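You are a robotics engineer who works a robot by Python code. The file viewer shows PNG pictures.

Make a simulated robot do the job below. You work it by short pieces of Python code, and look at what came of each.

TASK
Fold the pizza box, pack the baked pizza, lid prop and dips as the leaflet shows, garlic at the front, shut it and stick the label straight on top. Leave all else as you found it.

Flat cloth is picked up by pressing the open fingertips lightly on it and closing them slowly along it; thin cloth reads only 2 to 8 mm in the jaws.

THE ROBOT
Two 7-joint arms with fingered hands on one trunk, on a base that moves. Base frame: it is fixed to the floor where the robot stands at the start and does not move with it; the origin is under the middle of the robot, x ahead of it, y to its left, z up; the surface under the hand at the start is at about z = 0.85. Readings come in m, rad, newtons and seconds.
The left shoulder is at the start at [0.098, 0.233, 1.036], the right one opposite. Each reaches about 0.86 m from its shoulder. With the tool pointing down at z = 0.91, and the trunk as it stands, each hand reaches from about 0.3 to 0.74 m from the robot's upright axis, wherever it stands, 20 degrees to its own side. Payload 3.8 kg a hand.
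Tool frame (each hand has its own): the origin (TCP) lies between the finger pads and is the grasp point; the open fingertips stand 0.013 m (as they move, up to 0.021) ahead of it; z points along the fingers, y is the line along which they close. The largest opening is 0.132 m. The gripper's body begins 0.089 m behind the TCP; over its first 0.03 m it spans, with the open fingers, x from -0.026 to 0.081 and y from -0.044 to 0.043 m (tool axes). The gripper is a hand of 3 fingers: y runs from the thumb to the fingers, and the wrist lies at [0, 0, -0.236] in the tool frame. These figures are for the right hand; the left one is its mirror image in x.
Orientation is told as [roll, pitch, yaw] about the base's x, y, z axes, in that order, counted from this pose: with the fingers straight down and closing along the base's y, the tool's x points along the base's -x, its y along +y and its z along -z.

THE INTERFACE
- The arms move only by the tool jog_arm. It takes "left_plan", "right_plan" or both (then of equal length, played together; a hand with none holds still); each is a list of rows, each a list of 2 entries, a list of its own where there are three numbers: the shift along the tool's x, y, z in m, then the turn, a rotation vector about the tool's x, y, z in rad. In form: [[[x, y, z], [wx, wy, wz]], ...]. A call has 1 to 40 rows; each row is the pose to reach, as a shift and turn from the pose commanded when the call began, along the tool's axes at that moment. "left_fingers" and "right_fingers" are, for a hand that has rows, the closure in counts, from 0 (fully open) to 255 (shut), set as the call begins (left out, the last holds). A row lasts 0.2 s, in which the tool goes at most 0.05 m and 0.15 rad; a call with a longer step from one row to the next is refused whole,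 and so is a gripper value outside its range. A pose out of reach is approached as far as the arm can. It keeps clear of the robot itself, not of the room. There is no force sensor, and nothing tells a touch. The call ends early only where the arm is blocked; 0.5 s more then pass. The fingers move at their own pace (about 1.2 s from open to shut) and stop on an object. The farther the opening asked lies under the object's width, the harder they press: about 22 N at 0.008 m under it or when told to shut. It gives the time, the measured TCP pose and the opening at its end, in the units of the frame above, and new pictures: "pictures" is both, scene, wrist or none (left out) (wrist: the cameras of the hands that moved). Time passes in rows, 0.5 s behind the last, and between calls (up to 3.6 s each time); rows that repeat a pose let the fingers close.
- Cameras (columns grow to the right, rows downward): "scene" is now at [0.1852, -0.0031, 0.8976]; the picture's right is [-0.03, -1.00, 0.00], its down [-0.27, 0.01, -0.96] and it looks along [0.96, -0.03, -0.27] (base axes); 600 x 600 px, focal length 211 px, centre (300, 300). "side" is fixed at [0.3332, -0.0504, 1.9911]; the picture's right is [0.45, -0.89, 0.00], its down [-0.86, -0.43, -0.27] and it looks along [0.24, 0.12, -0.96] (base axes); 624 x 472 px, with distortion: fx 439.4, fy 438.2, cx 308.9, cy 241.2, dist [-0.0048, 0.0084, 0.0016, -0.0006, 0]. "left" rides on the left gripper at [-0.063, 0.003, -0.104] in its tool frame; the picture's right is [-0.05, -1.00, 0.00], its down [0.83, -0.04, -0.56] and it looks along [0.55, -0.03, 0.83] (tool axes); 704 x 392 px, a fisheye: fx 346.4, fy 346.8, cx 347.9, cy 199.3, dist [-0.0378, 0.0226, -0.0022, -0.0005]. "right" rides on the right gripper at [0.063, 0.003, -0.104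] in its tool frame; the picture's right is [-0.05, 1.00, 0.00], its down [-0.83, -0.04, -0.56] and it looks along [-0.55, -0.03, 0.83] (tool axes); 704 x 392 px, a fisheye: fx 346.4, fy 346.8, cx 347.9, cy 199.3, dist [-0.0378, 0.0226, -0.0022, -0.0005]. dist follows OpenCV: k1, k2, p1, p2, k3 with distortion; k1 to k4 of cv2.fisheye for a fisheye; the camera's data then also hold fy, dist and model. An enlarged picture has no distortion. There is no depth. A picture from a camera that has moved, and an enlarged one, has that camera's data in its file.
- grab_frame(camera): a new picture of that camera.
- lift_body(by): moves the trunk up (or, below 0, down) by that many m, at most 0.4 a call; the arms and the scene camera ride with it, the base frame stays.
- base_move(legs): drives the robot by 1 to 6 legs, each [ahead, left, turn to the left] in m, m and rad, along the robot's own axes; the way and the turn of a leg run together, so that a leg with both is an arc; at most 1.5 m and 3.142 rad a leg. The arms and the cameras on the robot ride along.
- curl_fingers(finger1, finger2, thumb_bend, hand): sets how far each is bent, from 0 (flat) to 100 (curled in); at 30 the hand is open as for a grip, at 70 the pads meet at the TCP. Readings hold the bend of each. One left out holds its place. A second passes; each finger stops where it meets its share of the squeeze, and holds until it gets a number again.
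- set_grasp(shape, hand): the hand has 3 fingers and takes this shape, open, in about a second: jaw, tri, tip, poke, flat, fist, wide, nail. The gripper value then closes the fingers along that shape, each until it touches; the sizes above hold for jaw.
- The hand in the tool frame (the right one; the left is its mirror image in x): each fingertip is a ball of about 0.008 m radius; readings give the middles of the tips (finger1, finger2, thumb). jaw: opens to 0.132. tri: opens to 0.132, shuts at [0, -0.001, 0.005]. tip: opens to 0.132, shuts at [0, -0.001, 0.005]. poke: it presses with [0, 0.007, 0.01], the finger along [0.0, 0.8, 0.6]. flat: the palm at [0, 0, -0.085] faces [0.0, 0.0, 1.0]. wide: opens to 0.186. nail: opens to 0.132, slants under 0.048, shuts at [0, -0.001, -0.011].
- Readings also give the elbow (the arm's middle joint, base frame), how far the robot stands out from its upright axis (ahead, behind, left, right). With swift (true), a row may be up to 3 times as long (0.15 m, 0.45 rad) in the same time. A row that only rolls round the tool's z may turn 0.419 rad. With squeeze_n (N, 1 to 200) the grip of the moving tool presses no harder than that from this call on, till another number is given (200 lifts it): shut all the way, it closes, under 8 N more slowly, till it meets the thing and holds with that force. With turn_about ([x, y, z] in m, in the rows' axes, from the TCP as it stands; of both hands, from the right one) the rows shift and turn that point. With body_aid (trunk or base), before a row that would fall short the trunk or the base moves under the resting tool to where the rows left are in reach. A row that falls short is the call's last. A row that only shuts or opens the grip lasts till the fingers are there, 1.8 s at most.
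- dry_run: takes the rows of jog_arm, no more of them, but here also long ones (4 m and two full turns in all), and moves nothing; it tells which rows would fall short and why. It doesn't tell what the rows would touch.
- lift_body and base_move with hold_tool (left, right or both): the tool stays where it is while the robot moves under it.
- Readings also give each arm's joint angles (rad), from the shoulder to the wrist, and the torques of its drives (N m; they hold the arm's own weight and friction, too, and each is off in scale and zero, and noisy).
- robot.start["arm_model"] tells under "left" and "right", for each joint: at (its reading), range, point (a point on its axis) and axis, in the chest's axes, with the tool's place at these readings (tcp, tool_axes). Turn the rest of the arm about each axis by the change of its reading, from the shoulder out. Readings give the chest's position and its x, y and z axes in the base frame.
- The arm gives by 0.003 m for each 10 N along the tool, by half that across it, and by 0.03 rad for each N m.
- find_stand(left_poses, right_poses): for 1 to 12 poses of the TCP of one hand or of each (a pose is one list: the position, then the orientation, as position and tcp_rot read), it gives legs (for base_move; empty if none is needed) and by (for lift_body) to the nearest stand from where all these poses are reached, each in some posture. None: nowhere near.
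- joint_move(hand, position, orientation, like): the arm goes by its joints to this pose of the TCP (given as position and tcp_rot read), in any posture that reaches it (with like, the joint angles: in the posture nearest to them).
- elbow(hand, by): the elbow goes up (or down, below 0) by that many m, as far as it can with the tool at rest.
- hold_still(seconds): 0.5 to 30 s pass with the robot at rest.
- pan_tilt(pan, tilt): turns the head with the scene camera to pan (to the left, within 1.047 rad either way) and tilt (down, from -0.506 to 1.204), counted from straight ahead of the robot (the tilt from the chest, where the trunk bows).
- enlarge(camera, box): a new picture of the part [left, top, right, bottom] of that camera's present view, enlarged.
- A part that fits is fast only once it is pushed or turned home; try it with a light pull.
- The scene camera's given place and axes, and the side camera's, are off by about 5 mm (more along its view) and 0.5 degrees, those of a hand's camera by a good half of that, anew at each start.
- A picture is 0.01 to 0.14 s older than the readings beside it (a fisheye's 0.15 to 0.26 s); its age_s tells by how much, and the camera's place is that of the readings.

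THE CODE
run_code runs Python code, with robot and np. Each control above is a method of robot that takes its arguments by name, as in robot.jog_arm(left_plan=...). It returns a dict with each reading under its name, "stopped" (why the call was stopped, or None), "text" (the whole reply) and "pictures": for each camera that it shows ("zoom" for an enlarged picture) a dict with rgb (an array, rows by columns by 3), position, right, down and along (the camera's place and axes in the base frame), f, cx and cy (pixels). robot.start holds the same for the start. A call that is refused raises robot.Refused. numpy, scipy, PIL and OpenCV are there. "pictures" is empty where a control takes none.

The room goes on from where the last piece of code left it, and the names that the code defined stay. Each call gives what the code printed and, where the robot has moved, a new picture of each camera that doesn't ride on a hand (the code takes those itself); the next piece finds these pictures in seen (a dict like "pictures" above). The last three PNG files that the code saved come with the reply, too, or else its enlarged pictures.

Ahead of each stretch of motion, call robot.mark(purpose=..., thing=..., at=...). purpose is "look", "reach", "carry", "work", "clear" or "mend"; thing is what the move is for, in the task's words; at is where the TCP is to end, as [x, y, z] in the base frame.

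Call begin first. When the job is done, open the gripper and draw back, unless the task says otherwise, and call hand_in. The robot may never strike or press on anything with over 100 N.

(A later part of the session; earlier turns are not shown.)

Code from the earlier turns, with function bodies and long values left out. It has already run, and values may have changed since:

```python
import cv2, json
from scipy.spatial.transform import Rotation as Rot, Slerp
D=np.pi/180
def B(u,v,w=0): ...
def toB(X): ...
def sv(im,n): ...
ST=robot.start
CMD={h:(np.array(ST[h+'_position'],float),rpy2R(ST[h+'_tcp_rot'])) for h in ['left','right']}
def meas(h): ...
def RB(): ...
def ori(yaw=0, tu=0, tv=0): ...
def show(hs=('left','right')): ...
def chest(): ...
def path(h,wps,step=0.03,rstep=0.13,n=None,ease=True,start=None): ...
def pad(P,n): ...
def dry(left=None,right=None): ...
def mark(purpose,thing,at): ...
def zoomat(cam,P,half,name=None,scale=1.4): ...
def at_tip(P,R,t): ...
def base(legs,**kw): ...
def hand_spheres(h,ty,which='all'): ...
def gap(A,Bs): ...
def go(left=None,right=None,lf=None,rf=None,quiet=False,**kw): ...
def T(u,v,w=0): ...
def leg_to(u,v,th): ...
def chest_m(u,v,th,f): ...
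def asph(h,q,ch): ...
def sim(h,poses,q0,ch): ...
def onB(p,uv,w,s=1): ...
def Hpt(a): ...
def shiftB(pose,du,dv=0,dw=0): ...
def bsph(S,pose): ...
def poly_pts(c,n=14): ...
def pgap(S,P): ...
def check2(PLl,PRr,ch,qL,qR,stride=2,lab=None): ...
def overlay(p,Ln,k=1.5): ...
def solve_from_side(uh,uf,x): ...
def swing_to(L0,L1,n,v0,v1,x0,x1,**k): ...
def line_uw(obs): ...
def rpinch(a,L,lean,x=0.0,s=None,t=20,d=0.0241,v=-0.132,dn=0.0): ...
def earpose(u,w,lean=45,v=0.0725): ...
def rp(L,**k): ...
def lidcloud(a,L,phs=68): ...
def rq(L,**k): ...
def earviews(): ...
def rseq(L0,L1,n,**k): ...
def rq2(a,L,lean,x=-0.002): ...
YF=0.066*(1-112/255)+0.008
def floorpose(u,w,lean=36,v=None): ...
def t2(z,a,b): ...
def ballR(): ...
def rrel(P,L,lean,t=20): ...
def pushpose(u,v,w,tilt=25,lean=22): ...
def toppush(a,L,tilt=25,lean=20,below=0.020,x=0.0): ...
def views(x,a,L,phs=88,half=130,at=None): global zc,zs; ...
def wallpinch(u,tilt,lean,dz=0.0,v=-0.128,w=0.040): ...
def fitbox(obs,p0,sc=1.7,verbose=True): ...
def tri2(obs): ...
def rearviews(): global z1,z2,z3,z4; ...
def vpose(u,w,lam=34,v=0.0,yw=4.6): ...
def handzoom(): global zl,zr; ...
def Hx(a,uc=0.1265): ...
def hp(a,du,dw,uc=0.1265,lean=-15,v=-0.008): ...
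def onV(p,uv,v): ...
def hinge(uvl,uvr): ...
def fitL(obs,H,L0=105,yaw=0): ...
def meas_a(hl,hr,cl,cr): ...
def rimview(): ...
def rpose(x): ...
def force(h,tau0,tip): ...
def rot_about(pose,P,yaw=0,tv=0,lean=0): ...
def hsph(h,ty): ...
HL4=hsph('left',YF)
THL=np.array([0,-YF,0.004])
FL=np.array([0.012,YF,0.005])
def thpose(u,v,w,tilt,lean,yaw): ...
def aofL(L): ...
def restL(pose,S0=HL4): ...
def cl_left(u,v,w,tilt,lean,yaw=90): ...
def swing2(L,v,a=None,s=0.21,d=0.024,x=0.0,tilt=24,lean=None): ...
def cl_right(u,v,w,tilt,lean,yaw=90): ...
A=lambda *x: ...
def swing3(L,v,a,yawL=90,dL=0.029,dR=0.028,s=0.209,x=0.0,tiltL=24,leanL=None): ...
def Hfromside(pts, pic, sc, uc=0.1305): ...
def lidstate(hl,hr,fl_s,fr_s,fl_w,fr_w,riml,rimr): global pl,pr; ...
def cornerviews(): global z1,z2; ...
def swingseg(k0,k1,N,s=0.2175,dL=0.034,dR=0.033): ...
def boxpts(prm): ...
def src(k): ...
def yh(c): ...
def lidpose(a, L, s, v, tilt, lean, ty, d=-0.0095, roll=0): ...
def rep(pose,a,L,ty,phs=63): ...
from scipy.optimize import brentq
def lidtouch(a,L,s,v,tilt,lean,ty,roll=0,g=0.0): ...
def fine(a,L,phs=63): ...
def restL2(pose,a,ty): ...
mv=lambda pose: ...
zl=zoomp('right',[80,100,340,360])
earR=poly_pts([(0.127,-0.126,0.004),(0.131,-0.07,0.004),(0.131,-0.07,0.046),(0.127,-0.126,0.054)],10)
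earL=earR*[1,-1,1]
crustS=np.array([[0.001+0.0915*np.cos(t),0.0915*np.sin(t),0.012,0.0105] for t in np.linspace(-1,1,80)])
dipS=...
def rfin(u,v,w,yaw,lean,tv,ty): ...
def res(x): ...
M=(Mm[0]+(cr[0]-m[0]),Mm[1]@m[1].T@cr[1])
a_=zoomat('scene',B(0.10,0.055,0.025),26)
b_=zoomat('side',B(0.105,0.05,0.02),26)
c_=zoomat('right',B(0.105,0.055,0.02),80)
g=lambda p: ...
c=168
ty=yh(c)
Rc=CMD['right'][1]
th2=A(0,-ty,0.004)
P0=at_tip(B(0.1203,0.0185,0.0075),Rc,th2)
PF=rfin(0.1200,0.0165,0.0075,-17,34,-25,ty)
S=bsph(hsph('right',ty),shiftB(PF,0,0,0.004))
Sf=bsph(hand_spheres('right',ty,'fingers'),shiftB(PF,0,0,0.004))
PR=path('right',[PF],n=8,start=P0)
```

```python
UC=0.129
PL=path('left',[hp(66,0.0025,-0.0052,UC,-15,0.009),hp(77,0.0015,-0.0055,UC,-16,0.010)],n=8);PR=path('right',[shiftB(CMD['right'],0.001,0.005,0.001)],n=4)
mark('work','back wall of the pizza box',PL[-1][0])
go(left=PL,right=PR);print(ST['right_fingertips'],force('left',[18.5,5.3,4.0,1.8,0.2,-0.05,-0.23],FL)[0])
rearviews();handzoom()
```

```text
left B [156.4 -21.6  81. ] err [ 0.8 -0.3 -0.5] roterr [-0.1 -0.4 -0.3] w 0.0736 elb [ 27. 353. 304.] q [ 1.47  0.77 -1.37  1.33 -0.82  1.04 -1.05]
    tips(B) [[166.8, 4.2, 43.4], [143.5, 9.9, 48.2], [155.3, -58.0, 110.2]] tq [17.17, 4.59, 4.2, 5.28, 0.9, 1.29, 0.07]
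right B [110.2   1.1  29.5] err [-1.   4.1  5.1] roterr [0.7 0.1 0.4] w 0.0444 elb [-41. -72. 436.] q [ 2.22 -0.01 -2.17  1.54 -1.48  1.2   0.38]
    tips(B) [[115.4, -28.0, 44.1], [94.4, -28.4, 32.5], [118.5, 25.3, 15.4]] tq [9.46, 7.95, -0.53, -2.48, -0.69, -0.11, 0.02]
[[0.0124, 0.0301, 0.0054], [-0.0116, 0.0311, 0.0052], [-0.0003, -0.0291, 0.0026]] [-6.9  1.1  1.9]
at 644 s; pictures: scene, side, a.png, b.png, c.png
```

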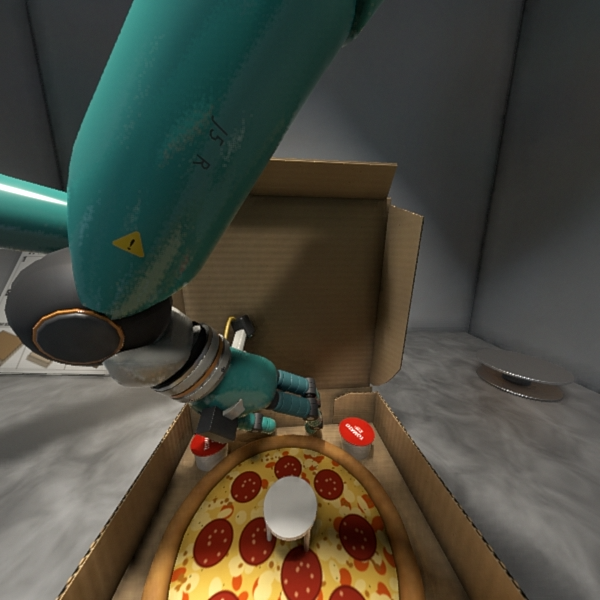

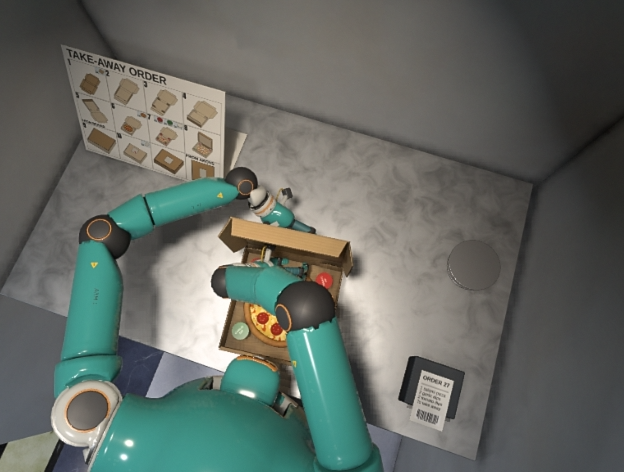

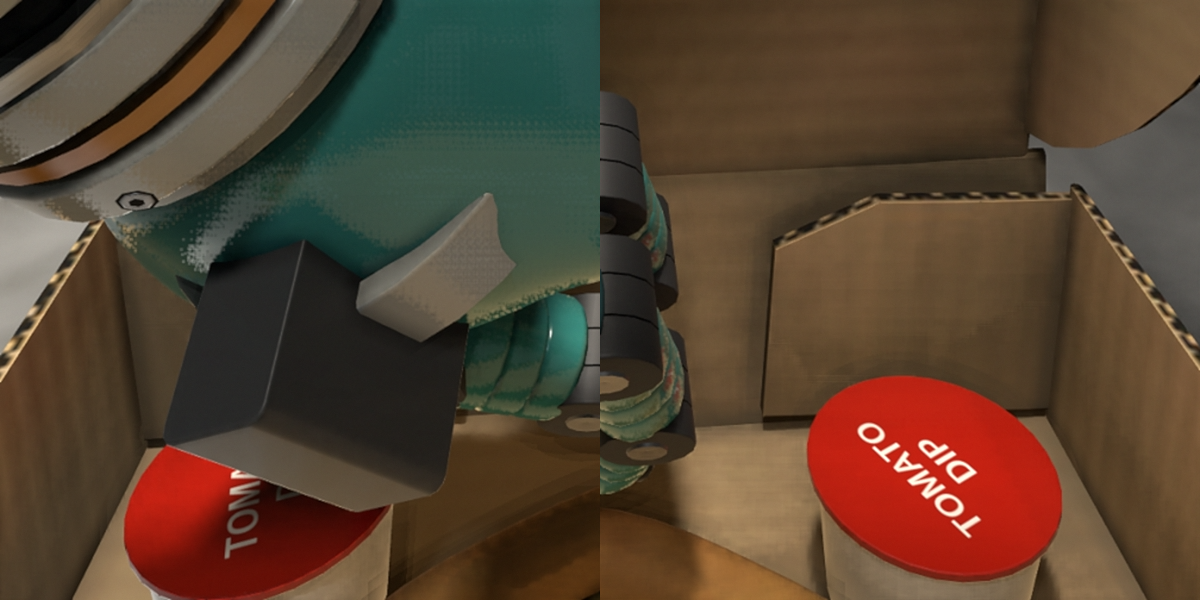

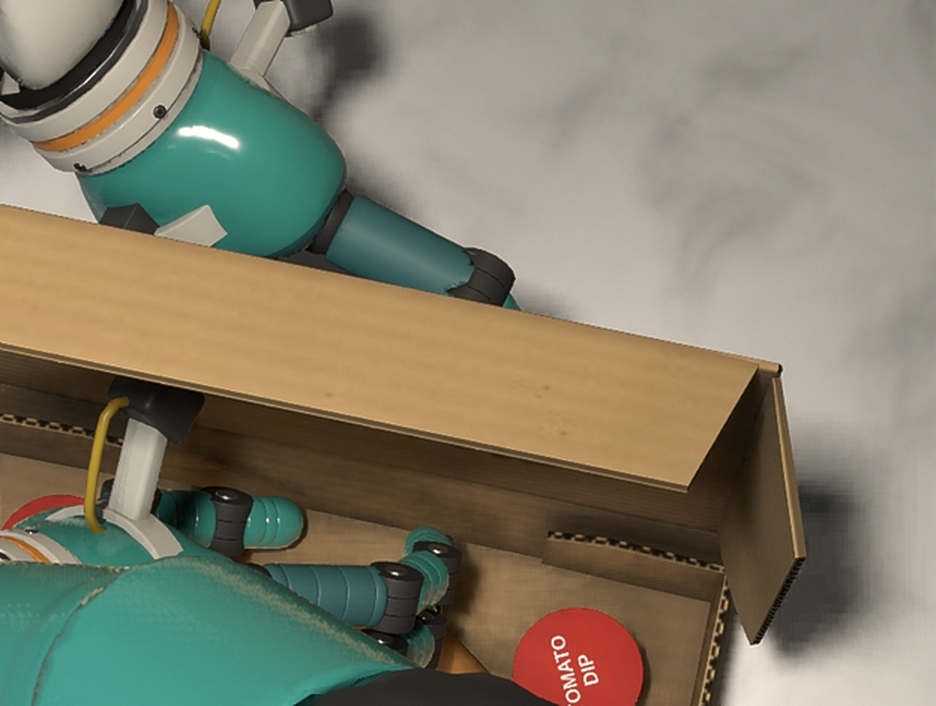

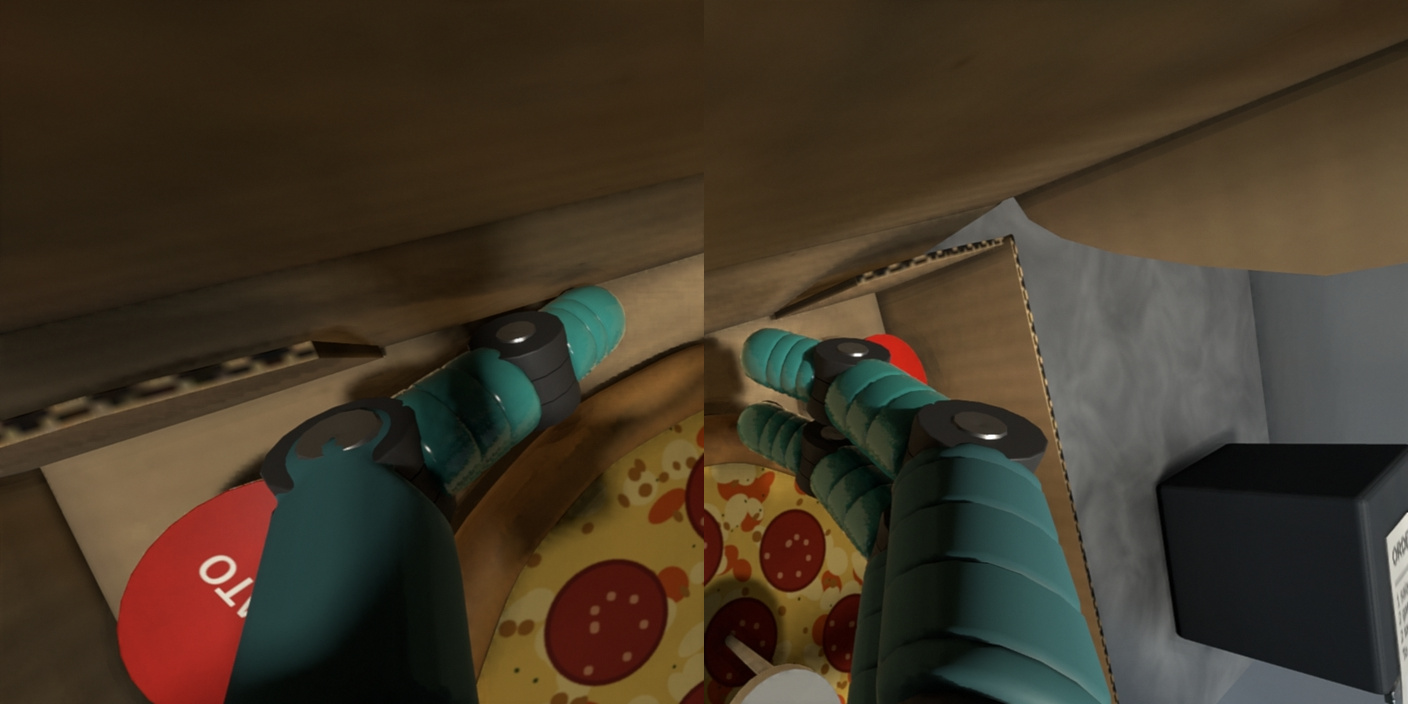

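```python
cr=CMD['right'];Pth=cr[0]+cr[1]@th2
PR=path('right',[shiftB(rot_about(cr,Pth,yaw=0,lean=3),0.002,-0.001,0)],n=7)
PL=path('left',[pushpose(0.1295,0.0105,0.050,44,-19)],n=7)
go(left=PL,right=PR);print(ST['right_fingertips'],force('left',[18.5,5.3,4.0,1.8,0.2,-0.05,-0.23],FL)[0])
rearviews();handzoom()
```

```text
left B [148.7 -21.9  80.9] err [ 6.2 -0.6 -1. ] roterr [-0.8 -1.6 -0. ] w 0.0733 elb [ 21. 356. 301.] q [ 1.46  0.77 -1.36  1.33 -0.81  1.07 -1.08]
    tips(B) [[159.2, 3.0, 42.8], [136.2, 8.7, 48.5], [146.9, -58.0, 110.6]] tq [15.53, 2.78, 3.09, 7.99, 2.07, 3.7, 0.48]
right B [108.4  -0.2  29.6] err [-4.   3.8  5.7] roterr [1.  0.4 0.8] w 0.0444 elb [-46. -66. 439.] q [ 2.24 -0.02 -2.18  1.58 -1.52  1.19  0.46]
    tips(B) [[113.1, -29.4, 44.3], [92.7, -29.8, 31.7], [117.9, 24.7, 15.3]] tq [9.57, 9.45, -2.51, -3.84, -1.48, 0.07, 0.16]
[[0.0124, 0.0301, 0.0054], [-0.0116, 0.0311, 0.0052], [-0.0002, -0.0301, 0.0031]] [-16.5   4.6   4.2]
at 646 s; pictures: scene, side, a.png, b.png, c.png
```

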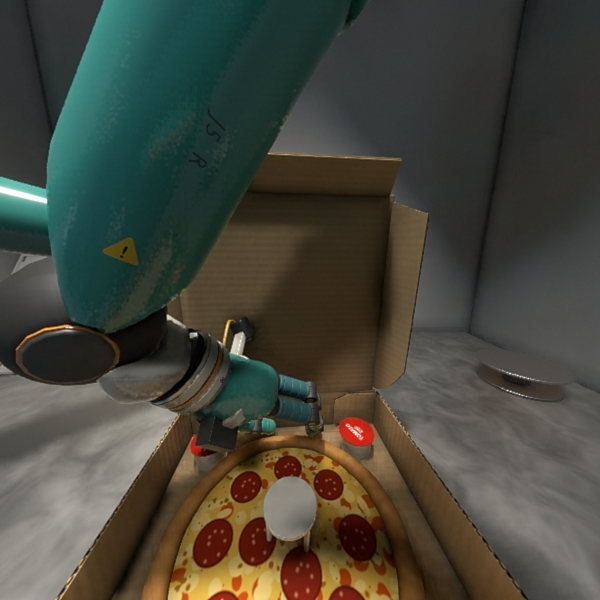

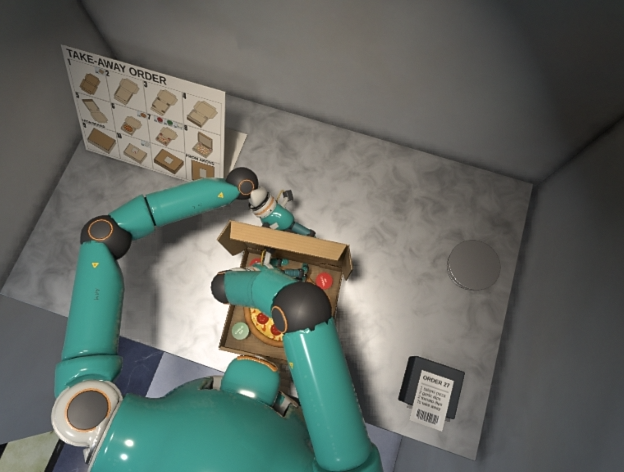

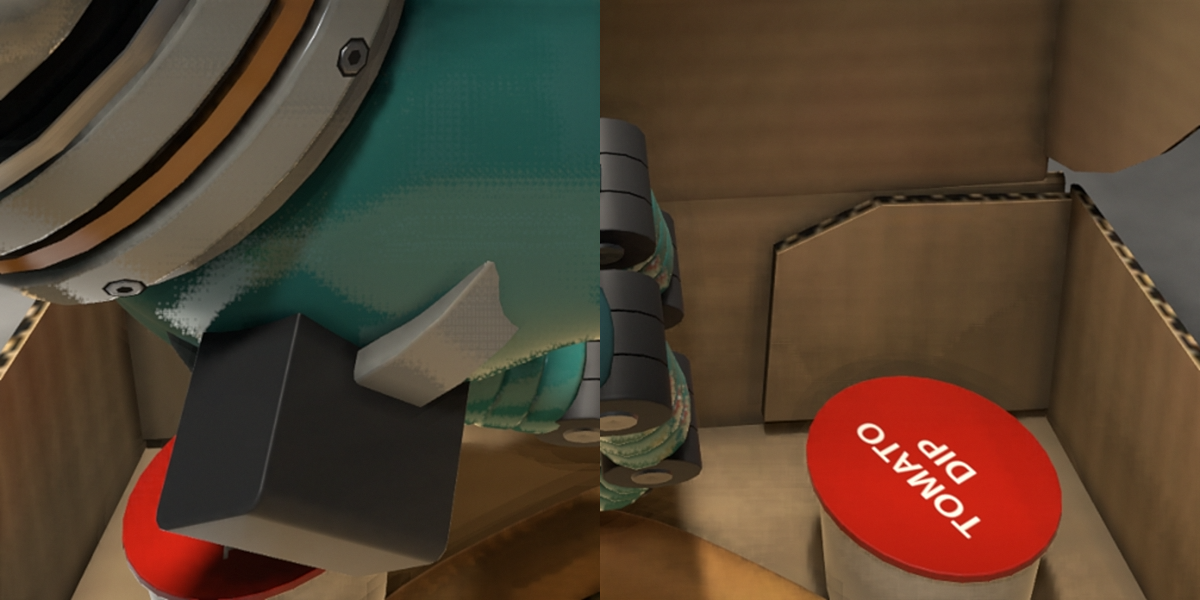

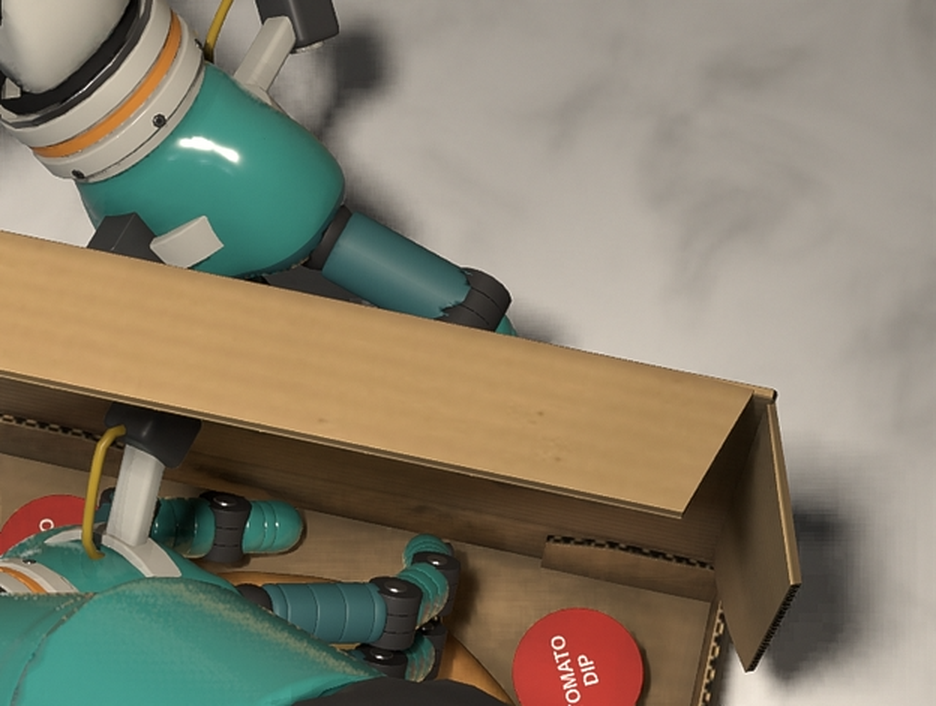

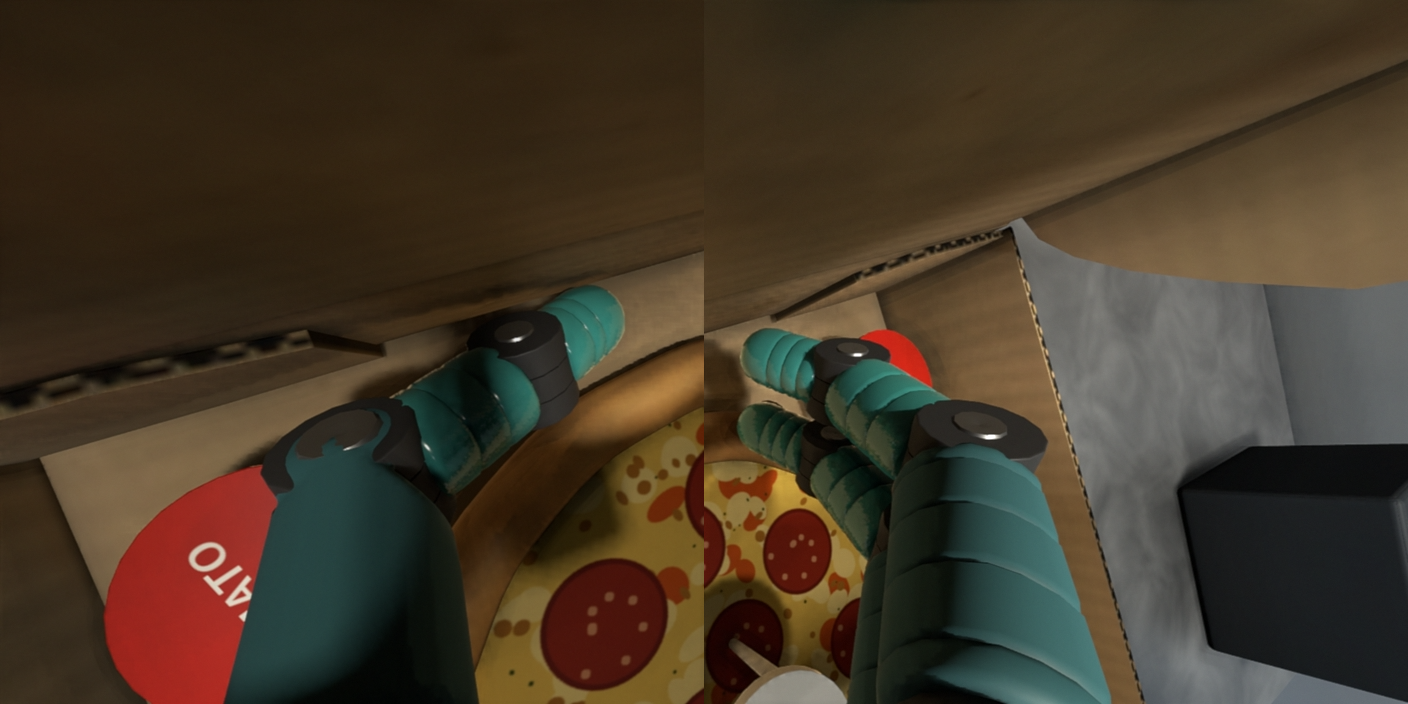

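```python
def lp3(a,L,s,d,v,x=0):
    P=Hpt(a)+s*A(np.cos(L*D),np.sin(L*D))+d*A(-np.sin(L*D),np.cos(L*D));return A(P[0]+x,v,P[1])
def hold(h,a,L,sT,sA,dA,vA,lean,ty,nT=-0.0095,x=0):
    sg=1 if h=='left' else -1;tA=A(sg*0.012,ty,0.005);tT=A(0,-ty,0.004);ln=np.linalg.norm(tA-tT)
    dv=np.sqrt(ln**2-(sA-sT)**2-(dA-nT)**2)
    PA=lp3(a,L,sA,dA,sg*vA,x);PT=lp3(a,L,sT,nT,sg*(vA-dv),x);ax=(PA-PT)/ln;t=(tA-tT)/ln
    # z has sagittal direction 'lean' and z.ax = t_z
    zs_=A(np.sin(lean*D),0,-np.cos(lean*D));f=lambda k:(zs_*np.cos(k)+A(0,np.sin(k),0))@ax-t[2]
    k=brentq(f,-1.4,1.4);z=zs_*np.cos(k)+A(0,np.sin(k),0)
    R=Rot.align_vectors([ax,z],[t,A(0,0,1)])[0].as_matrix()
    return at_tip(B(*PA),RB()@R,tA),PT,k/D
def walls(x=0):
    return np.vstack([poly_pts([(0.127+x,sg*0.128,0.02),(0.127+x,sg*0.128,0.053),(-0.13+x,sg*0.128,0.053),(-0.13+x,sg*0.128,0.02)],22) for sg in (1,-1)])
WALLS=walls()
def lidfine(a,L,ph):
    H=Hpt(a);e=A(np.cos(L*D),np.sin(L*D));n=A(-e[1],e[0]);P=lambda q,v:A(q[0],v,q[1]);C=A(0.129,0.002);F=H+0.2525*e
    o={'lid':np.array([P(H+s*e,v) for s in np.arange(0,0.253,0.003) for v in np.linspace(-0.1225,0.1225,82)]),'back':np.array([P(C+(H-C)*t,v) for t in np.linspace(0,1,16) for v in np.linspace(-0.125,0.125,82)])}
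    for sg,nm in ((1,'fl'),(-1,'fr')):
        o[nm]=np.array([P(H+s*e+d*np.sin(ph*D)*n,sg*(0.1225+d*np.cos(ph*D))) for d in np.arange(0,0.046,0.003) for s in np.arange(np.interp(d,[0,.007,.0165,.0255,.035,.045],[.005,.006,.012,.022,.037,.055]),0.249-0.45*d,0.003)])
    return o
from scipy.spatial import cKDTree
def kg(S,P): return float((cKDTree(P).query(S[:,:3])[0]-S[:,3]).min()-0.0015)*1e3
def rep2(h,pose,a,L,ty,ph=100):
    lc=lidfine(a,L,ph);fl=lc['fl' if h=='left' else 'fr'];Sf,St,Sb=[bsph(hand_spheres(h,ty,w),pose) for w in ('fingers','thumb','body')];Sb=Sb[:-1]
    tipm=np.linalg.norm(Sf[:,:3]-toB(pose[0]+pose[1]@A((1 if h=='left' else -1)*0.012,ty,0.005)),axis=1)<0.007
    return 'flap tip %.1f rest %.1f | lid f %.1f t %.1f b %.1f | back %.1f wall %.1f'%(kg(Sf[tipm],fl),kg(Sf[~tipm],fl),kg(Sf,lc['lid']),kg(St,lc['lid']),kg(Sb,lc['lid']),kg(np.r_[Sf,St],lc['back']),kg(np.r_[Sf,St],WALLS))
ty=YF
for sA in (0.058,0.068):
  for (a,L,ln) in [(70,120,-24),(70,120,-32),(88,132,-20),(88,152,0),(88,152,-8)]:
    P,PT,k=hold('right',a,L,0.014,sA,0.022,0.1275,ln,ty);print('R',sA,a,L,ln,'tilt %.0f'%k,PT.round(3),rep2('right',P,a,L,ty),toB(P[0]-0.236*P[1][:,2]).round(3))
for (a,L,ln) in [(62,90,-25),(68,112,-5),(70,120,0),(88,132,5),(88,152,10)]:
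    P,PT,k=hold('left',a,L,0.105,0.078,0.024,0.1275,ln,ty);print('L',a,L,ln,'tilt %.0f'%k,PT.round(3),rep2('left',P,a,L,ty),toB(P[0]-0.236*P[1][:,2]).round(3))
```

```text
R 0.058 70 120 -24 tilt -1 [ 0.149 -0.055  0.07 ] flap tip -1.5 rest -0.3 | lid f 1.7 t -2.4 b 55.6 | back 5.8 wall 23.3 [ 0.227 -0.089  0.298]
R 0.058 70 120 -32 tilt 5 [ 0.149 -0.055  0.07 ] flap tip -1.5 rest 0.4 | lid f 3.5 t -2.0 b 62.5 | back 5.4 wall 19.3 [ 0.255 -0.114  0.281]
R 0.058 88 132 -20 tilt 5 [ 0.129 -0.055  0.073] flap tip -1.5 rest 0.4 | lid f 3.5 t -2.0 b 62.5 | back 5.4 wall 16.6 [ 0.189 -0.114  0.302]
R 0.058 88 152 0 tilt 5 [ 0.123 -0.055  0.071] flap tip -1.5 rest 0.4 | lid f 3.5 t -2.0 b 62.5 | back 5.4 wall 1.6 [ 0.101 -0.114  0.307]
R 0.058 88 152 -8 tilt 11 [ 0.123 -0.055  0.071] flap tip -1.5 rest 0.8 | lid f 5.0 t -1.5 b 66.7 | back 5.0 wall 1.9 [ 0.134 -0.138  0.3  ]
R 0.068 70 120 -24 tilt -6 [ 0.149 -0.062  0.07 ] flap tip -1.5 rest -1.8 | lid f -1.7 t -2.3 b 55.1 | back 6.0 wall 33.6 [ 0.223 -0.072  0.302]
R 0.068 70 120 -32 tilt 1 [ 0.149 -0.062  0.07 ] flap tip -1.6 rest -0.5 | lid f 1.4 t -1.9 b 62.7 | back 5.5 wall 29.7 [ 0.253 -0.103  0.286]
R 0.068 88 132 -20 tilt 1 [ 0.129 -0.062  0.073] flap tip -1.6 rest -0.5 | lid f 1.4 t -1.9 b 62.7 | back 5.5 wall 25.1 [ 0.186 -0.103  0.306]
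R 0.068 88 152 0 tilt 1 [ 0.123 -0.062  0.071] flap tip -1.6 rest -0.5 | lid f 1.4 t -1.9 b 62.7 | back 5.5 wall 6.4 [ 0.097 -0.103  0.31 ]
R 0.068 88 152 -8 tilt 9 [ 0.123 -0.062  0.071] flap tip -1.7 rest 0.2 | lid f 3.8 t -1.4 b 67.0 | back 5.0 wall 6.0 [ 0.13  -0.134  0.304]
L 62 90 -25 tilt -25 [0.164 0.048 0.155] flap tip -0.6 rest -2.5 | lid f -2.6 t -3.0 b 15.7 | back 56.9 wall 58.8 [0.244 0.19  0.336]
L 68 112 -5 tilt -26 [0.119 0.048 0.153] flap tip -0.6 rest -2.9 | lid f -2.9 t -3.0 b 18.8 | back 56.2 wall 50.0 [0.133 0.191 0.35 ]
L 70 120 0 tilt -26 [0.103 0.048 0.148] flap tip -0.6 rest -3.3 | lid f -3.2 t -3.0 b 23.2 | back 55.2 wall 45.4 [0.101 0.193 0.344]
L 88 132 5 tilt -27 [0.068 0.048 0.14 ] flap tip -0.7 rest -4.4 | lid f -3.9 t -2.9 b 32.9 | back 53.1 wall 35.5 [0.052 0.196 0.333]
L 88 152 10 tilt -28 [0.043 0.048 0.114] flap tip -0.9 rest -6.3 | lid f -3.0 t -2.5 b 50.1 | back 49.6 wall 9.0 [0.015 0.198 0.304]
at 646 s; pictures: none, as the robot has not moved
```

```python
print('scene cam',toB(seen['scene']['position']).round(3),'head',toB(chest()[0]+chest()[1]@A(0.185,0,-0.09)).round(3),'robot',toB(A(*ST['robot x, y, heading'][:2],0.85)).round(3))
def pair(a,L,vL=0.1275,vR=0.1275,nL=-0.0095,nR=-0.0095,x=0):
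    l=hold('left',a,L,0.088,0.085,0.024,vL,np.interp(L,[88,112,120,132,152,168],[-25,-6,0,6,8,6]),YF,nL,x)
    r=hold('right',a,L,0.014,0.063,0.022,vR,np.interp(L,[120,132,152,168],[-31,-20,-3,8]),YF,nR,x)
    return l[0],r[0]
KS=[(70,120),(88,132),(88,142),(88,152)]
for a,L in KS:
    l,r=pair(a,L);print(L,'L',rep2('left',l,a,L,YF),'| R',rep2('right',r,a,L,YF))
qR0=[2.3,1.0,-2.0,1.3,-1.2,1.2,0.6]
for stn in [(-0.373,0.065,1.7),(-0.40,0.05,3.0),(-0.415,0.045,3.0)]:
    ch=chest_m(*stn,1.0);hd=toB(ch[0]+ch[1]@A(0.185,0,-0.09));print(stn,'head clr',[round(float(np.linalg.norm(np.vstack(list(lidcloud(88,L).values()))-hd,axis=1).min()-0.062),3) for L in (120,132,142,152,162)])
    check2([pair(*k)[0] for k in KS],[pair(*k)[1] for k in KS],ch,ST['left_joint angles'],qR0,1,lab=[k[1] for k in KS])
```

```text
scene cam [-0.126  0.005  0.238] head [-0.173  0.007  0.211] robot [-0.329  0.023  0.   ]
120 L flap tip -0.4 rest 0.2 | lid f 0.2 t -2.7 b 20.7 | back 62.2 wall 51.2 | R flap tip -1.6 rest -0.1 | lid f 2.2 t -2.0 b 61.9 | back 5.5 wall 24.7
132 L flap tip -0.4 rest -0.2 | lid f 0.0 t -2.7 b 30.0 | back 60.0 wall 40.5 | R flap tip -1.6 rest -0.1 | lid f 2.5 t -2.0 b 62.6 | back 5.4 wall 20.6
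142 L flap tip -0.4 rest -0.8 | lid f 0.4 t -2.6 b 42.1 | back 57.2 wall 27.2 | R flap tip -1.6 rest 0.0 | lid f 3.0 t -1.9 b 63.6 | back 5.3 wall 13.7
152 L flap tip -0.5 rest -1.5 | lid f 1.6 t -2.4 b 51.9 | back 55.0 wall 12.0 | R flap tip -1.6 rest 0.1 | lid f 3.4 t -1.8 b 64.4 | back 5.2 wall 3.5
(-0.373, 0.065, 1.7) head clr [0.079, 0.028, 0.002, 0.013, 0.035]
120 R e0.000 d0.580 [-0.01 -0.18  0.37] [ 1.8  0.5 -1.8  1.  -0.8  1.7 -0.4] | L e0.000 d0.401 [-0.09  0.47  0.45] [ 1.9  1.1 -1.7  1.9 -1.3  1.  -0.1] gap 0.069 body 0.117 minv -0.231 leaf 0.219
132 R e0.000 d0.515 [-0.02 -0.23  0.41] [ 1.9  0.7 -1.8  1.4 -0.9  1.4 -0.2] | L e0.000 d0.347 [-0.1   0.49  0.46] [ 2.   1.1 -1.8  2.2 -1.5  0.9  0. ] gap 0.071 body 0.126 minv -0.281 leaf 0.237
142 R e0.000 d0.477 [-0.03 -0.25  0.43] [ 1.9  0.8 -1.9  1.6 -1.   1.2 -0.1] | L e0.000 d0.332 [-0.11  0.49  0.45] [ 1.9  1.1 -1.8  2.2 -1.6  0.9  0.1] gap 0.072 body 0.118 minv -0.303 leaf 0.237
152 R e0.000 d0.439 [-0.04 -0.27  0.45] [ 2.   0.8 -1.9  1.8 -1.2  1.   0. ] | L e0.000 d0.321 [-0.11  0.5   0.44] [ 1.9  1.1 -1.8  2.3 -1.7  0.8  0.1] gap 0.073 body 0.113 minv -0.319 leaf 0.235
(-0.4, 0.05, 3.0) head clr [0.105, 0.055, 0.029, 0.032, 0.054]
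120 R e0.000 d0.605 [-0.03 -0.16  0.36] [ 1.8  0.4 -1.8  0.7 -0.8  1.7 -0.5] | L e0.000 d0.431 [-0.12  0.46  0.44] [ 1.9  1.  -1.7  1.8 -1.2  1.1 -0.3] gap 0.069 body 0.106 minv -0.225 leaf 0.219
132 R e0.000 d0.540 [-0.04 -0.22  0.4 ] [ 1.9  0.6 -1.8  1.3 -0.9  1.4 -0.3] | L e0.000 d0.376 [-0.14  0.48  0.45] [ 1.9  1.1 -1.7  2.1 -1.4  0.9 -0.1] gap 0.071 body 0.129 minv -0.273 leaf 0.237
142 R e0.000 d0.502 [-0.04 -0.25  0.42] [ 1.9  0.7 -1.9  1.5 -1.   1.2 -0.2] | L e0.000 d0.362 [-0.14  0.49  0.44] [ 1.9  1.1 -1.8  2.1 -1.5  0.9 -0.1] gap 0.072 body 0.138 minv -0.298 leaf 0.237
152 R e0.000 d0.464 [-0.05 -0.26  0.44] [ 2.   0.8 -1.9  1.7 -1.1  1.  -0. ] | L e0.000 d0.351 [-0.14  0.49  0.44] [ 1.9  1.1 -1.8  2.2 -1.6  0.8 -0.1] gap 0.073 body 0.143 minv -0.316 leaf 0.235
(-0.415, 0.045, 3.0) head clr [0.12, 0.07, 0.044, 0.044, 0.066]
120 R e0.000 d0.620 [-0.05 -0.13  0.34] [ 1.8  0.3 -1.8  0.5 -0.8  1.8 -0.6] | L e0.000 d0.445 [-0.13  0.45  0.44] [ 1.9  1.  -1.7  1.8 -1.2  1.1 -0.3] gap 0.069 body 0.093 minv -0.218 leaf 0.219
132 R e0.000 d0.556 [-0.05 -0.21  0.4 ] [ 1.9  0.6 -1.8  1.2 -0.9  1.4 -0.3] | L e0.000 d0.390 [-0.15  0.47  0.45] [ 1.9  1.1 -1.7  2.  -1.4  0.9 -0.2] gap 0.071 body 0.124 minv -0.264 leaf 0.237
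142 R e0.000 d0.517 [-0.06 -0.24  0.42] [ 1.9  0.7 -1.8  1.4 -1.   1.2 -0.2] | L e0.000 d0.376 [-0.15  0.48  0.44] [ 1.9  1.1 -1.7  2.1 -1.4  0.9 -0.2] gap 0.072 body 0.134 minv -0.292 leaf 0.237
152 R e0.000 d0.480 [-0.06 -0.26  0.43] [ 1.9  0.8 -1.9  1.6 -1.1  1.  -0.1] | L e0.000 d0.365 [-0.16  0.49  0.43] [ 1.9  1.1 -1.8  2.1 -1.5  0.8 -0.2] gap 0.073 body 0.140 minv -0.312 leaf 0.235
at 646 s; pictures: none, as the robot has not moved
```

```python
def lhold(a,L,s,vA,dA=0.024,lean=None,nT=-0.0095,x=0):
    return hold('left',a,L,s+0.002,s,dA,vA,np.interp(L,[88,112,120,132,152,168],[-23,-5,1,6,8,6]) if lean is None else lean,YF,nT,x)[0]
def rhold(a,L,vA,nT=-0.0095,x=0,sT=0.014,sA=0.063,dA=0.022):
    return hold('right',a,L,sT,sA,dA,vA,np.interp(L,[120,132,152,168],[-31,-20,-3,8]),YF,nT,x)[0]
push=shiftB(CMD['left'],-0.0035,0,0)
WL=[thpose(0.169,-0.066,0.113,44,-18,-3),thpose(0.172,0.0,0.165,33,-19,-10),lhold(61,87,0.168,0.158,-0.018,-21),lhold(61,88,0.17,0.154)]
PL=path('left',[push],n=3)+path('left',[WL[0]],n=7,start=push)+path('left',WL[1:],step=0.025,rstep=0.12,start=WL[0]);print(len(PL))
def restL3(pose):
    S=bsph(HL4,pose)
    for L in np.arange(100,60,-1.0):
        if kg(S,lidcloud(61+(L-87)*0.5,L,63)['lid'])<-1: return int(L)
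print([restL3(p) for p in PL[8:]])
fl63=lidfine(61,88,63)['fl'];print([round(kg(bsph(HL4,p),fl63)) for p in PL[-9:]]);print([toB(WL[-1][0]+WL[-1][1]@t).round(3) for t in (FL,THL)])
cr=CMD['right'];r1=shiftB(cr,0.0015,0,0);r2=shiftB(cr,-0.0035,0.001,0.0015)
PRa=path('right',[r1],n=3)+path('right',[r2],n=7,start=r1)
RW=shiftB(hold('right',64,120,0.014,0.063,0.022,0.1275,-12,YF)[0],0.0,-0.165,0.075)
WR=[shiftB(r2,-0.010,-0.002,0.025),(B(0.075,-0.015,0.11),ori(165,26,-14)),(B(0.055,-0.14,0.155),ori(155,12,5)),(B(0.075,-0.24,0.165),ori(148,2,8)),RW]
PRb=path('right',WR,step=0.04,rstep=0.145,start=r2);print(len(PRb),toB(RW[0]))
LC=np.vstack(list(lidcloud(61,88,66).values())+[WALLS]);HR4=hsph('right',YF)
print([round(kg(bsph(HR4,p),LC)) for p in PRb])
PRx=PRa+[r2]*(len(PL)-12)+PRb;PLx=pad(PL,len(PRx));print(len(PRx))
qL1,qR1=check2(PLx,PRx,chest(),ST['left_joint angles'],ST['right_joint angles'],5)
print([round(kg(np.c_[np.array([toB(T(*s[:3])) for s in asph('right',q[0],chest())]),asph('right',q[0],chest())[:,3]],LC)) for q in sim('right',PRx,ST['right_joint angles'],chest())[-len(PRb):]])
```

```text
25
[100, 93, 88, 87, 87, 87, 87, 87, 86, 86, 87, 87, 87, 87, 87, 87, 88]
[10, 18, 28, 31, 27, 22, 17, 12, 7]
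[array([0.137, 0.154, 0.22 ]), array([0.171, 0.07 , 0.221])]
14 [ 0.13411537 -0.25960514  0.15964722]
[15, 37, 51, 57, 55, 33, 19, 30, 30, 44, 41, 44, 51, 57]
37
0 R e0.000 d0.487 [-0.08  0.01  0.43] [ 2.2 -0.  -2.2  1.5 -1.5  1.2  0.5] | L e0.000 d0.528 [-0.06  0.43  0.3 ] [ 1.5  0.8 -1.4  1.3 -0.8  1.1 -1.1] gap 0.015 body 0.008 minv -0.156 leaf 0.155
5 R e0.000 d0.486 [-0.08  0.01  0.43] [ 2.2 -0.  -2.2  1.5 -1.5  1.2  0.5] | L e0.000 d0.538 [-0.05  0.42  0.3 ] [ 1.5  0.7 -1.4  1.3 -0.8  1.1 -1.1] gap 0.022 body 0.007 minv -0.156 leaf 0.150
10 R e0.000 d0.485 [-0.08  0.01  0.43] [ 2.2 -0.  -2.2  1.6 -1.5  1.2  0.5] | L e0.000 d0.553 [-0.05  0.41  0.31] [ 1.5  0.7 -1.3  1.2 -0.8  1.2 -1.1] gap 0.041 body 0.007 minv -0.156 leaf 0.140
15 R e0.000 d0.485 [-0.08  0.01  0.43] [ 2.2 -0.  -2.2  1.6 -1.5  1.2  0.5] | L e0.000 d0.555 [-0.05  0.42  0.38] [ 1.7  0.8 -1.4  1.2 -0.9  1.5 -1.1] gap 0.066 body 0.007 minv -0.156 leaf 0.162
20 R e0.000 d0.485 [-0.08  0.01  0.43] [ 2.2 -0.  -2.2  1.6 -1.5  1.2  0.5] | L e0.000 d0.574 [-0.05  0.37  0.43] [ 1.9  0.7 -1.6  1.  -0.9  1.8 -0.9] gap 0.073 body 0.007 minv -0.156 leaf 0.174
25 R e0.000 d0.411 [-0.09 -0.05  0.52] [ 2.4  0.2 -2.1  1.9 -1.5  1.1  0.5] | L e0.000 d0.551 [-0.06  0.41  0.44] [ 1.9  0.8 -1.6  1.2 -0.8  1.7 -0.5] gap 0.066 body 0.034 minv -0.179 leaf 0.169
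30 R e0.000 d0.339 [-0.13 -0.34  0.54] [ 2.4  1.2 -2.2  2.2 -1.3  0.9  0. ] | L e0.000 d0.551 [-0.06  0.41  0.44] [ 1.9  0.8 -1.6  1.2 -0.8  1.7 -0.5] gap 0.161 body 0.130 minv -0.395 leaf 0.169
35 R e0.000 d0.477 [-0.08 -0.3   0.51] [ 2.2  1.  -2.2  1.6 -1.   1.3 -0.4] | L e0.000 d0.551 [-0.06  0.41  0.44] [ 1.9  0.8 -1.6  1.2 -0.8  1.7 -0.5] gap 0.219 body 0.150 minv -0.348 leaf 0.169
36 R e0.000 d0.503 [-0.07 -0.27  0.5 ] [ 2.2  0.9 -2.2  1.5 -1.   1.4 -0.4] | L e0.000 d0.551 [-0.06  0.41  0.44] [ 1.9  0.8 -1.6  1.2 -0.8  1.7 -0.5] gap 0.220 body 0.141 minv -0.320 leaf 0.169
[86, 100, 103, 101, 92, 89, 90, 105, 126, 135, 116, 102, 85, 69]
at 646 s; pictures: none, as the robot has not moved
```

```python
mark('work','lid of the pizza box',PL[-1][0])
go(left=PLx[:26],right=PRx[:26],quiet=True)
mark('reach',"lid's hinge and right side flap",RW[0])
go(right=PRx[26:],rf=112);show(('left',))
r=base([leg_to(-0.394,0.060,2.0)],hold_tool='left');show()
views(0,61,88,66,at=(0.12,0,0.13),half=190)
```

```text
right B [ 134.6 -260.2  159.4] err [ 0.5 -0.6 -0.2] roterr [-0.   0.1 -0.2] w 0.0737 elb [ -57. -342.  497.] q [ 2.18  0.88 -2.16  1.46 -0.98  1.42 -0.44]
    tips(B) [[123.6, -304.7, 166.9], [102.4, -293.5, 169.4], [155.2, -222.5, 142.0]] tq [15.58, 3.12, 4.3, -2.82, -0.21, 0.17, 0.06]
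left B [160.7 113.7 222.3] err [-0.2  0.   0.3] roterr [ 0.2  0.1 -0.3] w 0.074 elb [ 20. 334. 442.] q [ 1.92  0.84 -1.6   1.17 -0.83  1.7  -0.55]
    tips(B) [[158.2, 158.7, 209.6], [138.0, 154.6, 218.9], [170.9, 68.2, 220.5]] tq [18.55, 4.11, 3.46, 0.5, 0.05, 0.23, -0.23]
stopped: None
stand [-0.395  0.056] 2.1 out [0.654, 0.28, 0.396, 0.418]
left B [161.1 113.8 222.2] err [0. 0. 0.] roterr [0. 0. 0.] w 0.074 elb [  2. 313. 432.] q [ 1.91  0.77 -1.59  1.   -0.84  1.76 -0.63]
    tips(B) [[158.4, 158.7, 209.4], [138.3, 154.6, 218.8], [171.2, 68.2, 220.4]] tq [19.38, 4.36, 3.35, 1.04, -0.01, 0.17, -0.22]
right B [ 114.5 -259.5  160.4] err [0. 0. 0.] roterr [0. 0. 0.] w 0.0737 elb [ -80. -341.  496.] q [ 2.18  0.88 -2.16  1.46 -0.98  1.42 -0.44]
    tips(B) [[103.6, -304.1, 167.8], [82.4, -293.1, 170.2], [134.9, -221.7, 143.2]] tq [14.64, 2.15, 4.6, -2.99, -0.1, 0.2, 0.02]
at 656 s; pictures: scene, side, a.png, b.png, c.png
```

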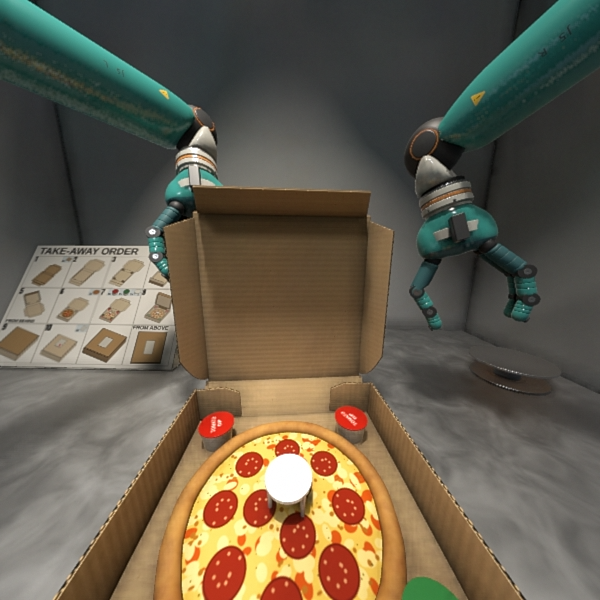

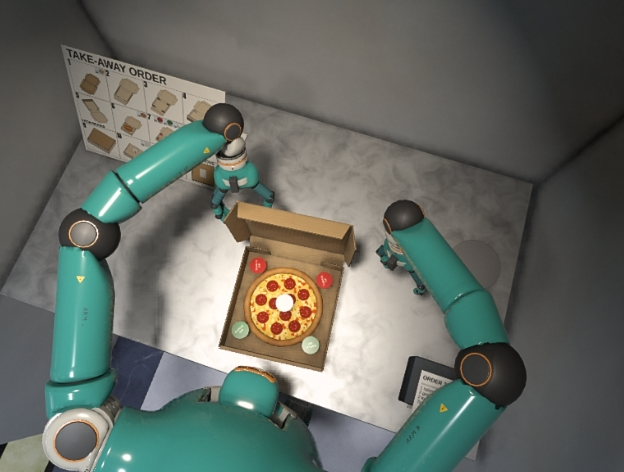

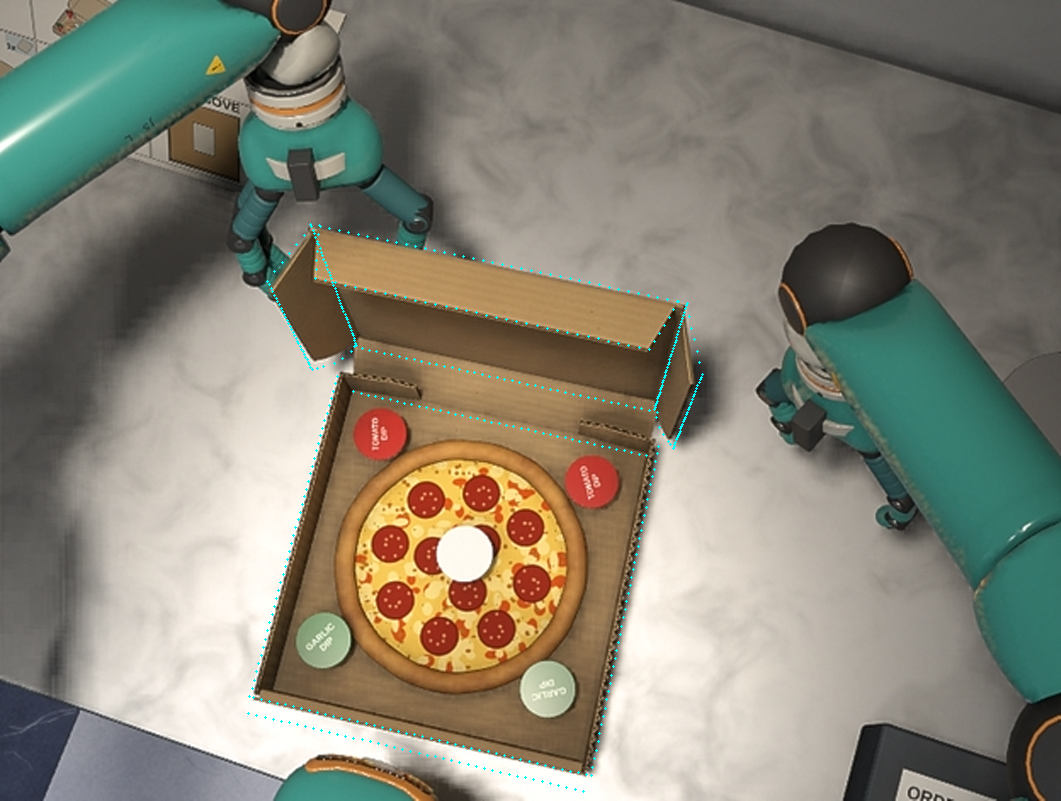

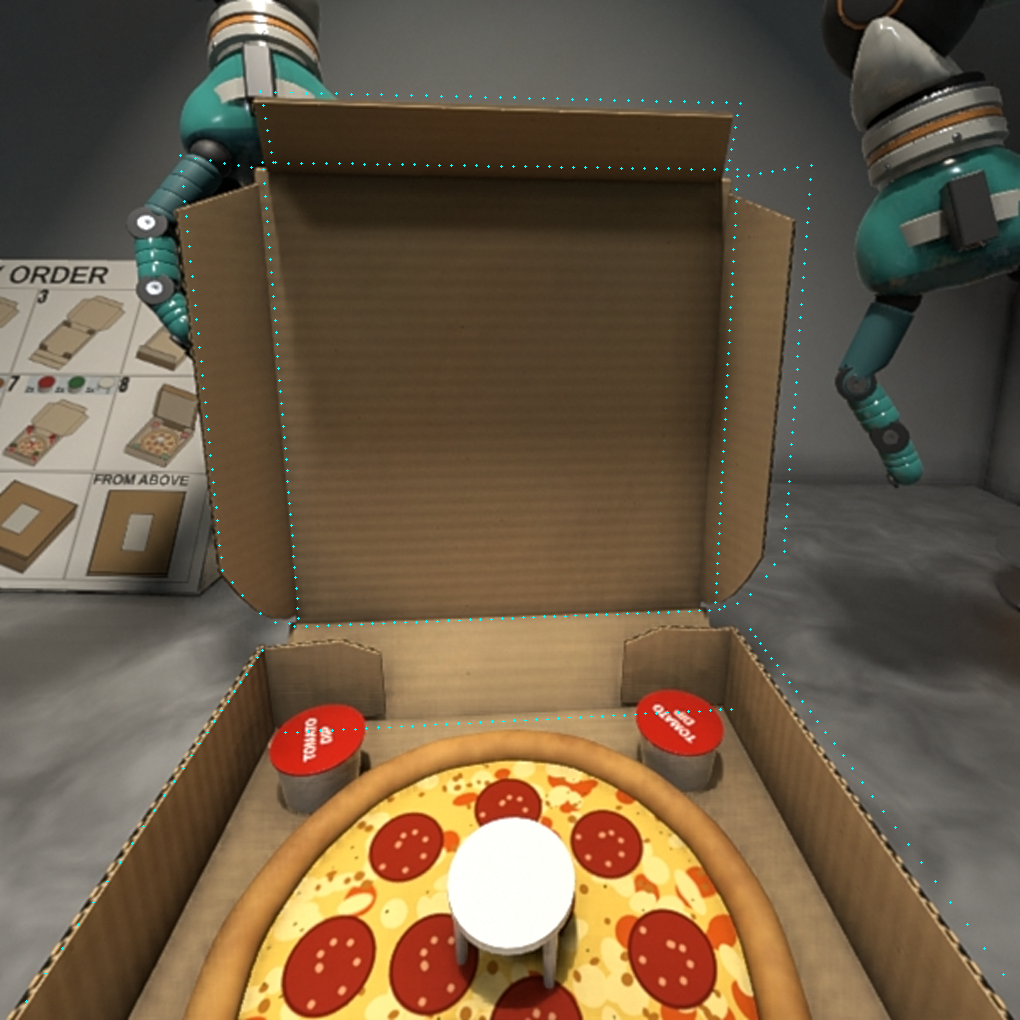

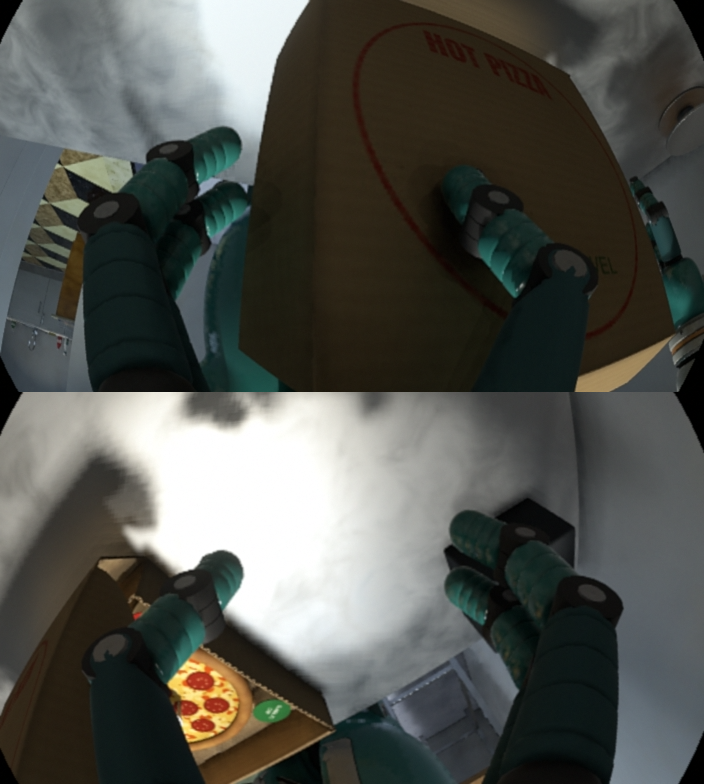

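```python
N=14;PL=[];sts=[]
for i in range(1,N+1):
    t=i/N;e=t-0.6*np.sin(2*np.pi*t)/(2*np.pi);a=61+5*e;L=88+32*e;s=0.17-0.06*e;PL.append(lhold(a,L,s,0.154));sts.append((a,L))
def backoff(pose,L,d): return shiftB(pose,d*np.sin(L*D),0,-d*np.cos(L*D))
RP=backoff(rhold(66,120,0.154),120,0.012)
PR=path('right',[shiftB(RP,0.006,-0.085,0.018),RP],n=17);PL=pad(PL,17);sts=pad(sts,17)
g=[round(kg(bsph(HR4,p),np.vstack(list(lidcloud(a-3,L,66).values())+[WALLS]))) for p,(a,L) in zip(PR,sts)];print(g)
print(rep2('left',PL[-1],66,120,YF,64),'|',rep2('right',RP,66,120,YF,68))
check2(PL,PR,chest(),ST['left_joint angles'],ST['right_joint angles'],8);dry(left=PL,right=PR)
```

```text
[51, 52, 54, 55, 56, 56, 53, 48, 42, 35, 28, 21, 17, 15, 13, 11, 9]
flap tip 7.2 rest 11.5 | lid f 26.4 t -2.8 b 25.3 | back 93.0 wall 76.2 | flap tip 14.7 rest 18.6 | lid f 22.8 t 10.0 b 76.1 | back 15.1 wall 44.0
0 R e0.000 d0.515 [-0.08 -0.27  0.49] [ 2.1  0.9 -2.1  1.4 -1.   1.4 -0.5] | L e0.000 d0.568 [-0.08  0.39  0.43] [ 1.9  0.8 -1.6  1.  -0.8  1.7 -0.6] gap 0.219 body 0.141 minv -0.320 leaf 0.172
8 R e0.000 d0.613 [-0.03 -0.19  0.37] [ 1.8  0.5 -2.   0.6 -0.7  1.8 -0.8] | L e0.000 d0.448 [-0.12  0.47  0.45] [ 1.9  1.1 -1.6  1.7 -1.1  1.3 -0.3] gap 0.194 body 0.119 minv -0.242 leaf 0.221
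16 R e0.000 d0.614 [-0.03 -0.14  0.36] [ 1.8  0.4 -2.   0.6 -0.7  1.8 -0.6] | L e0.000 d0.409 [-0.13  0.49  0.45] [ 1.9  1.1 -1.7  1.9 -1.2  1.1 -0.2] gap 0.126 body 0.099 minv -0.216 leaf 0.227
dry: every row is in reach
at 656 s; pictures: scene, side
```

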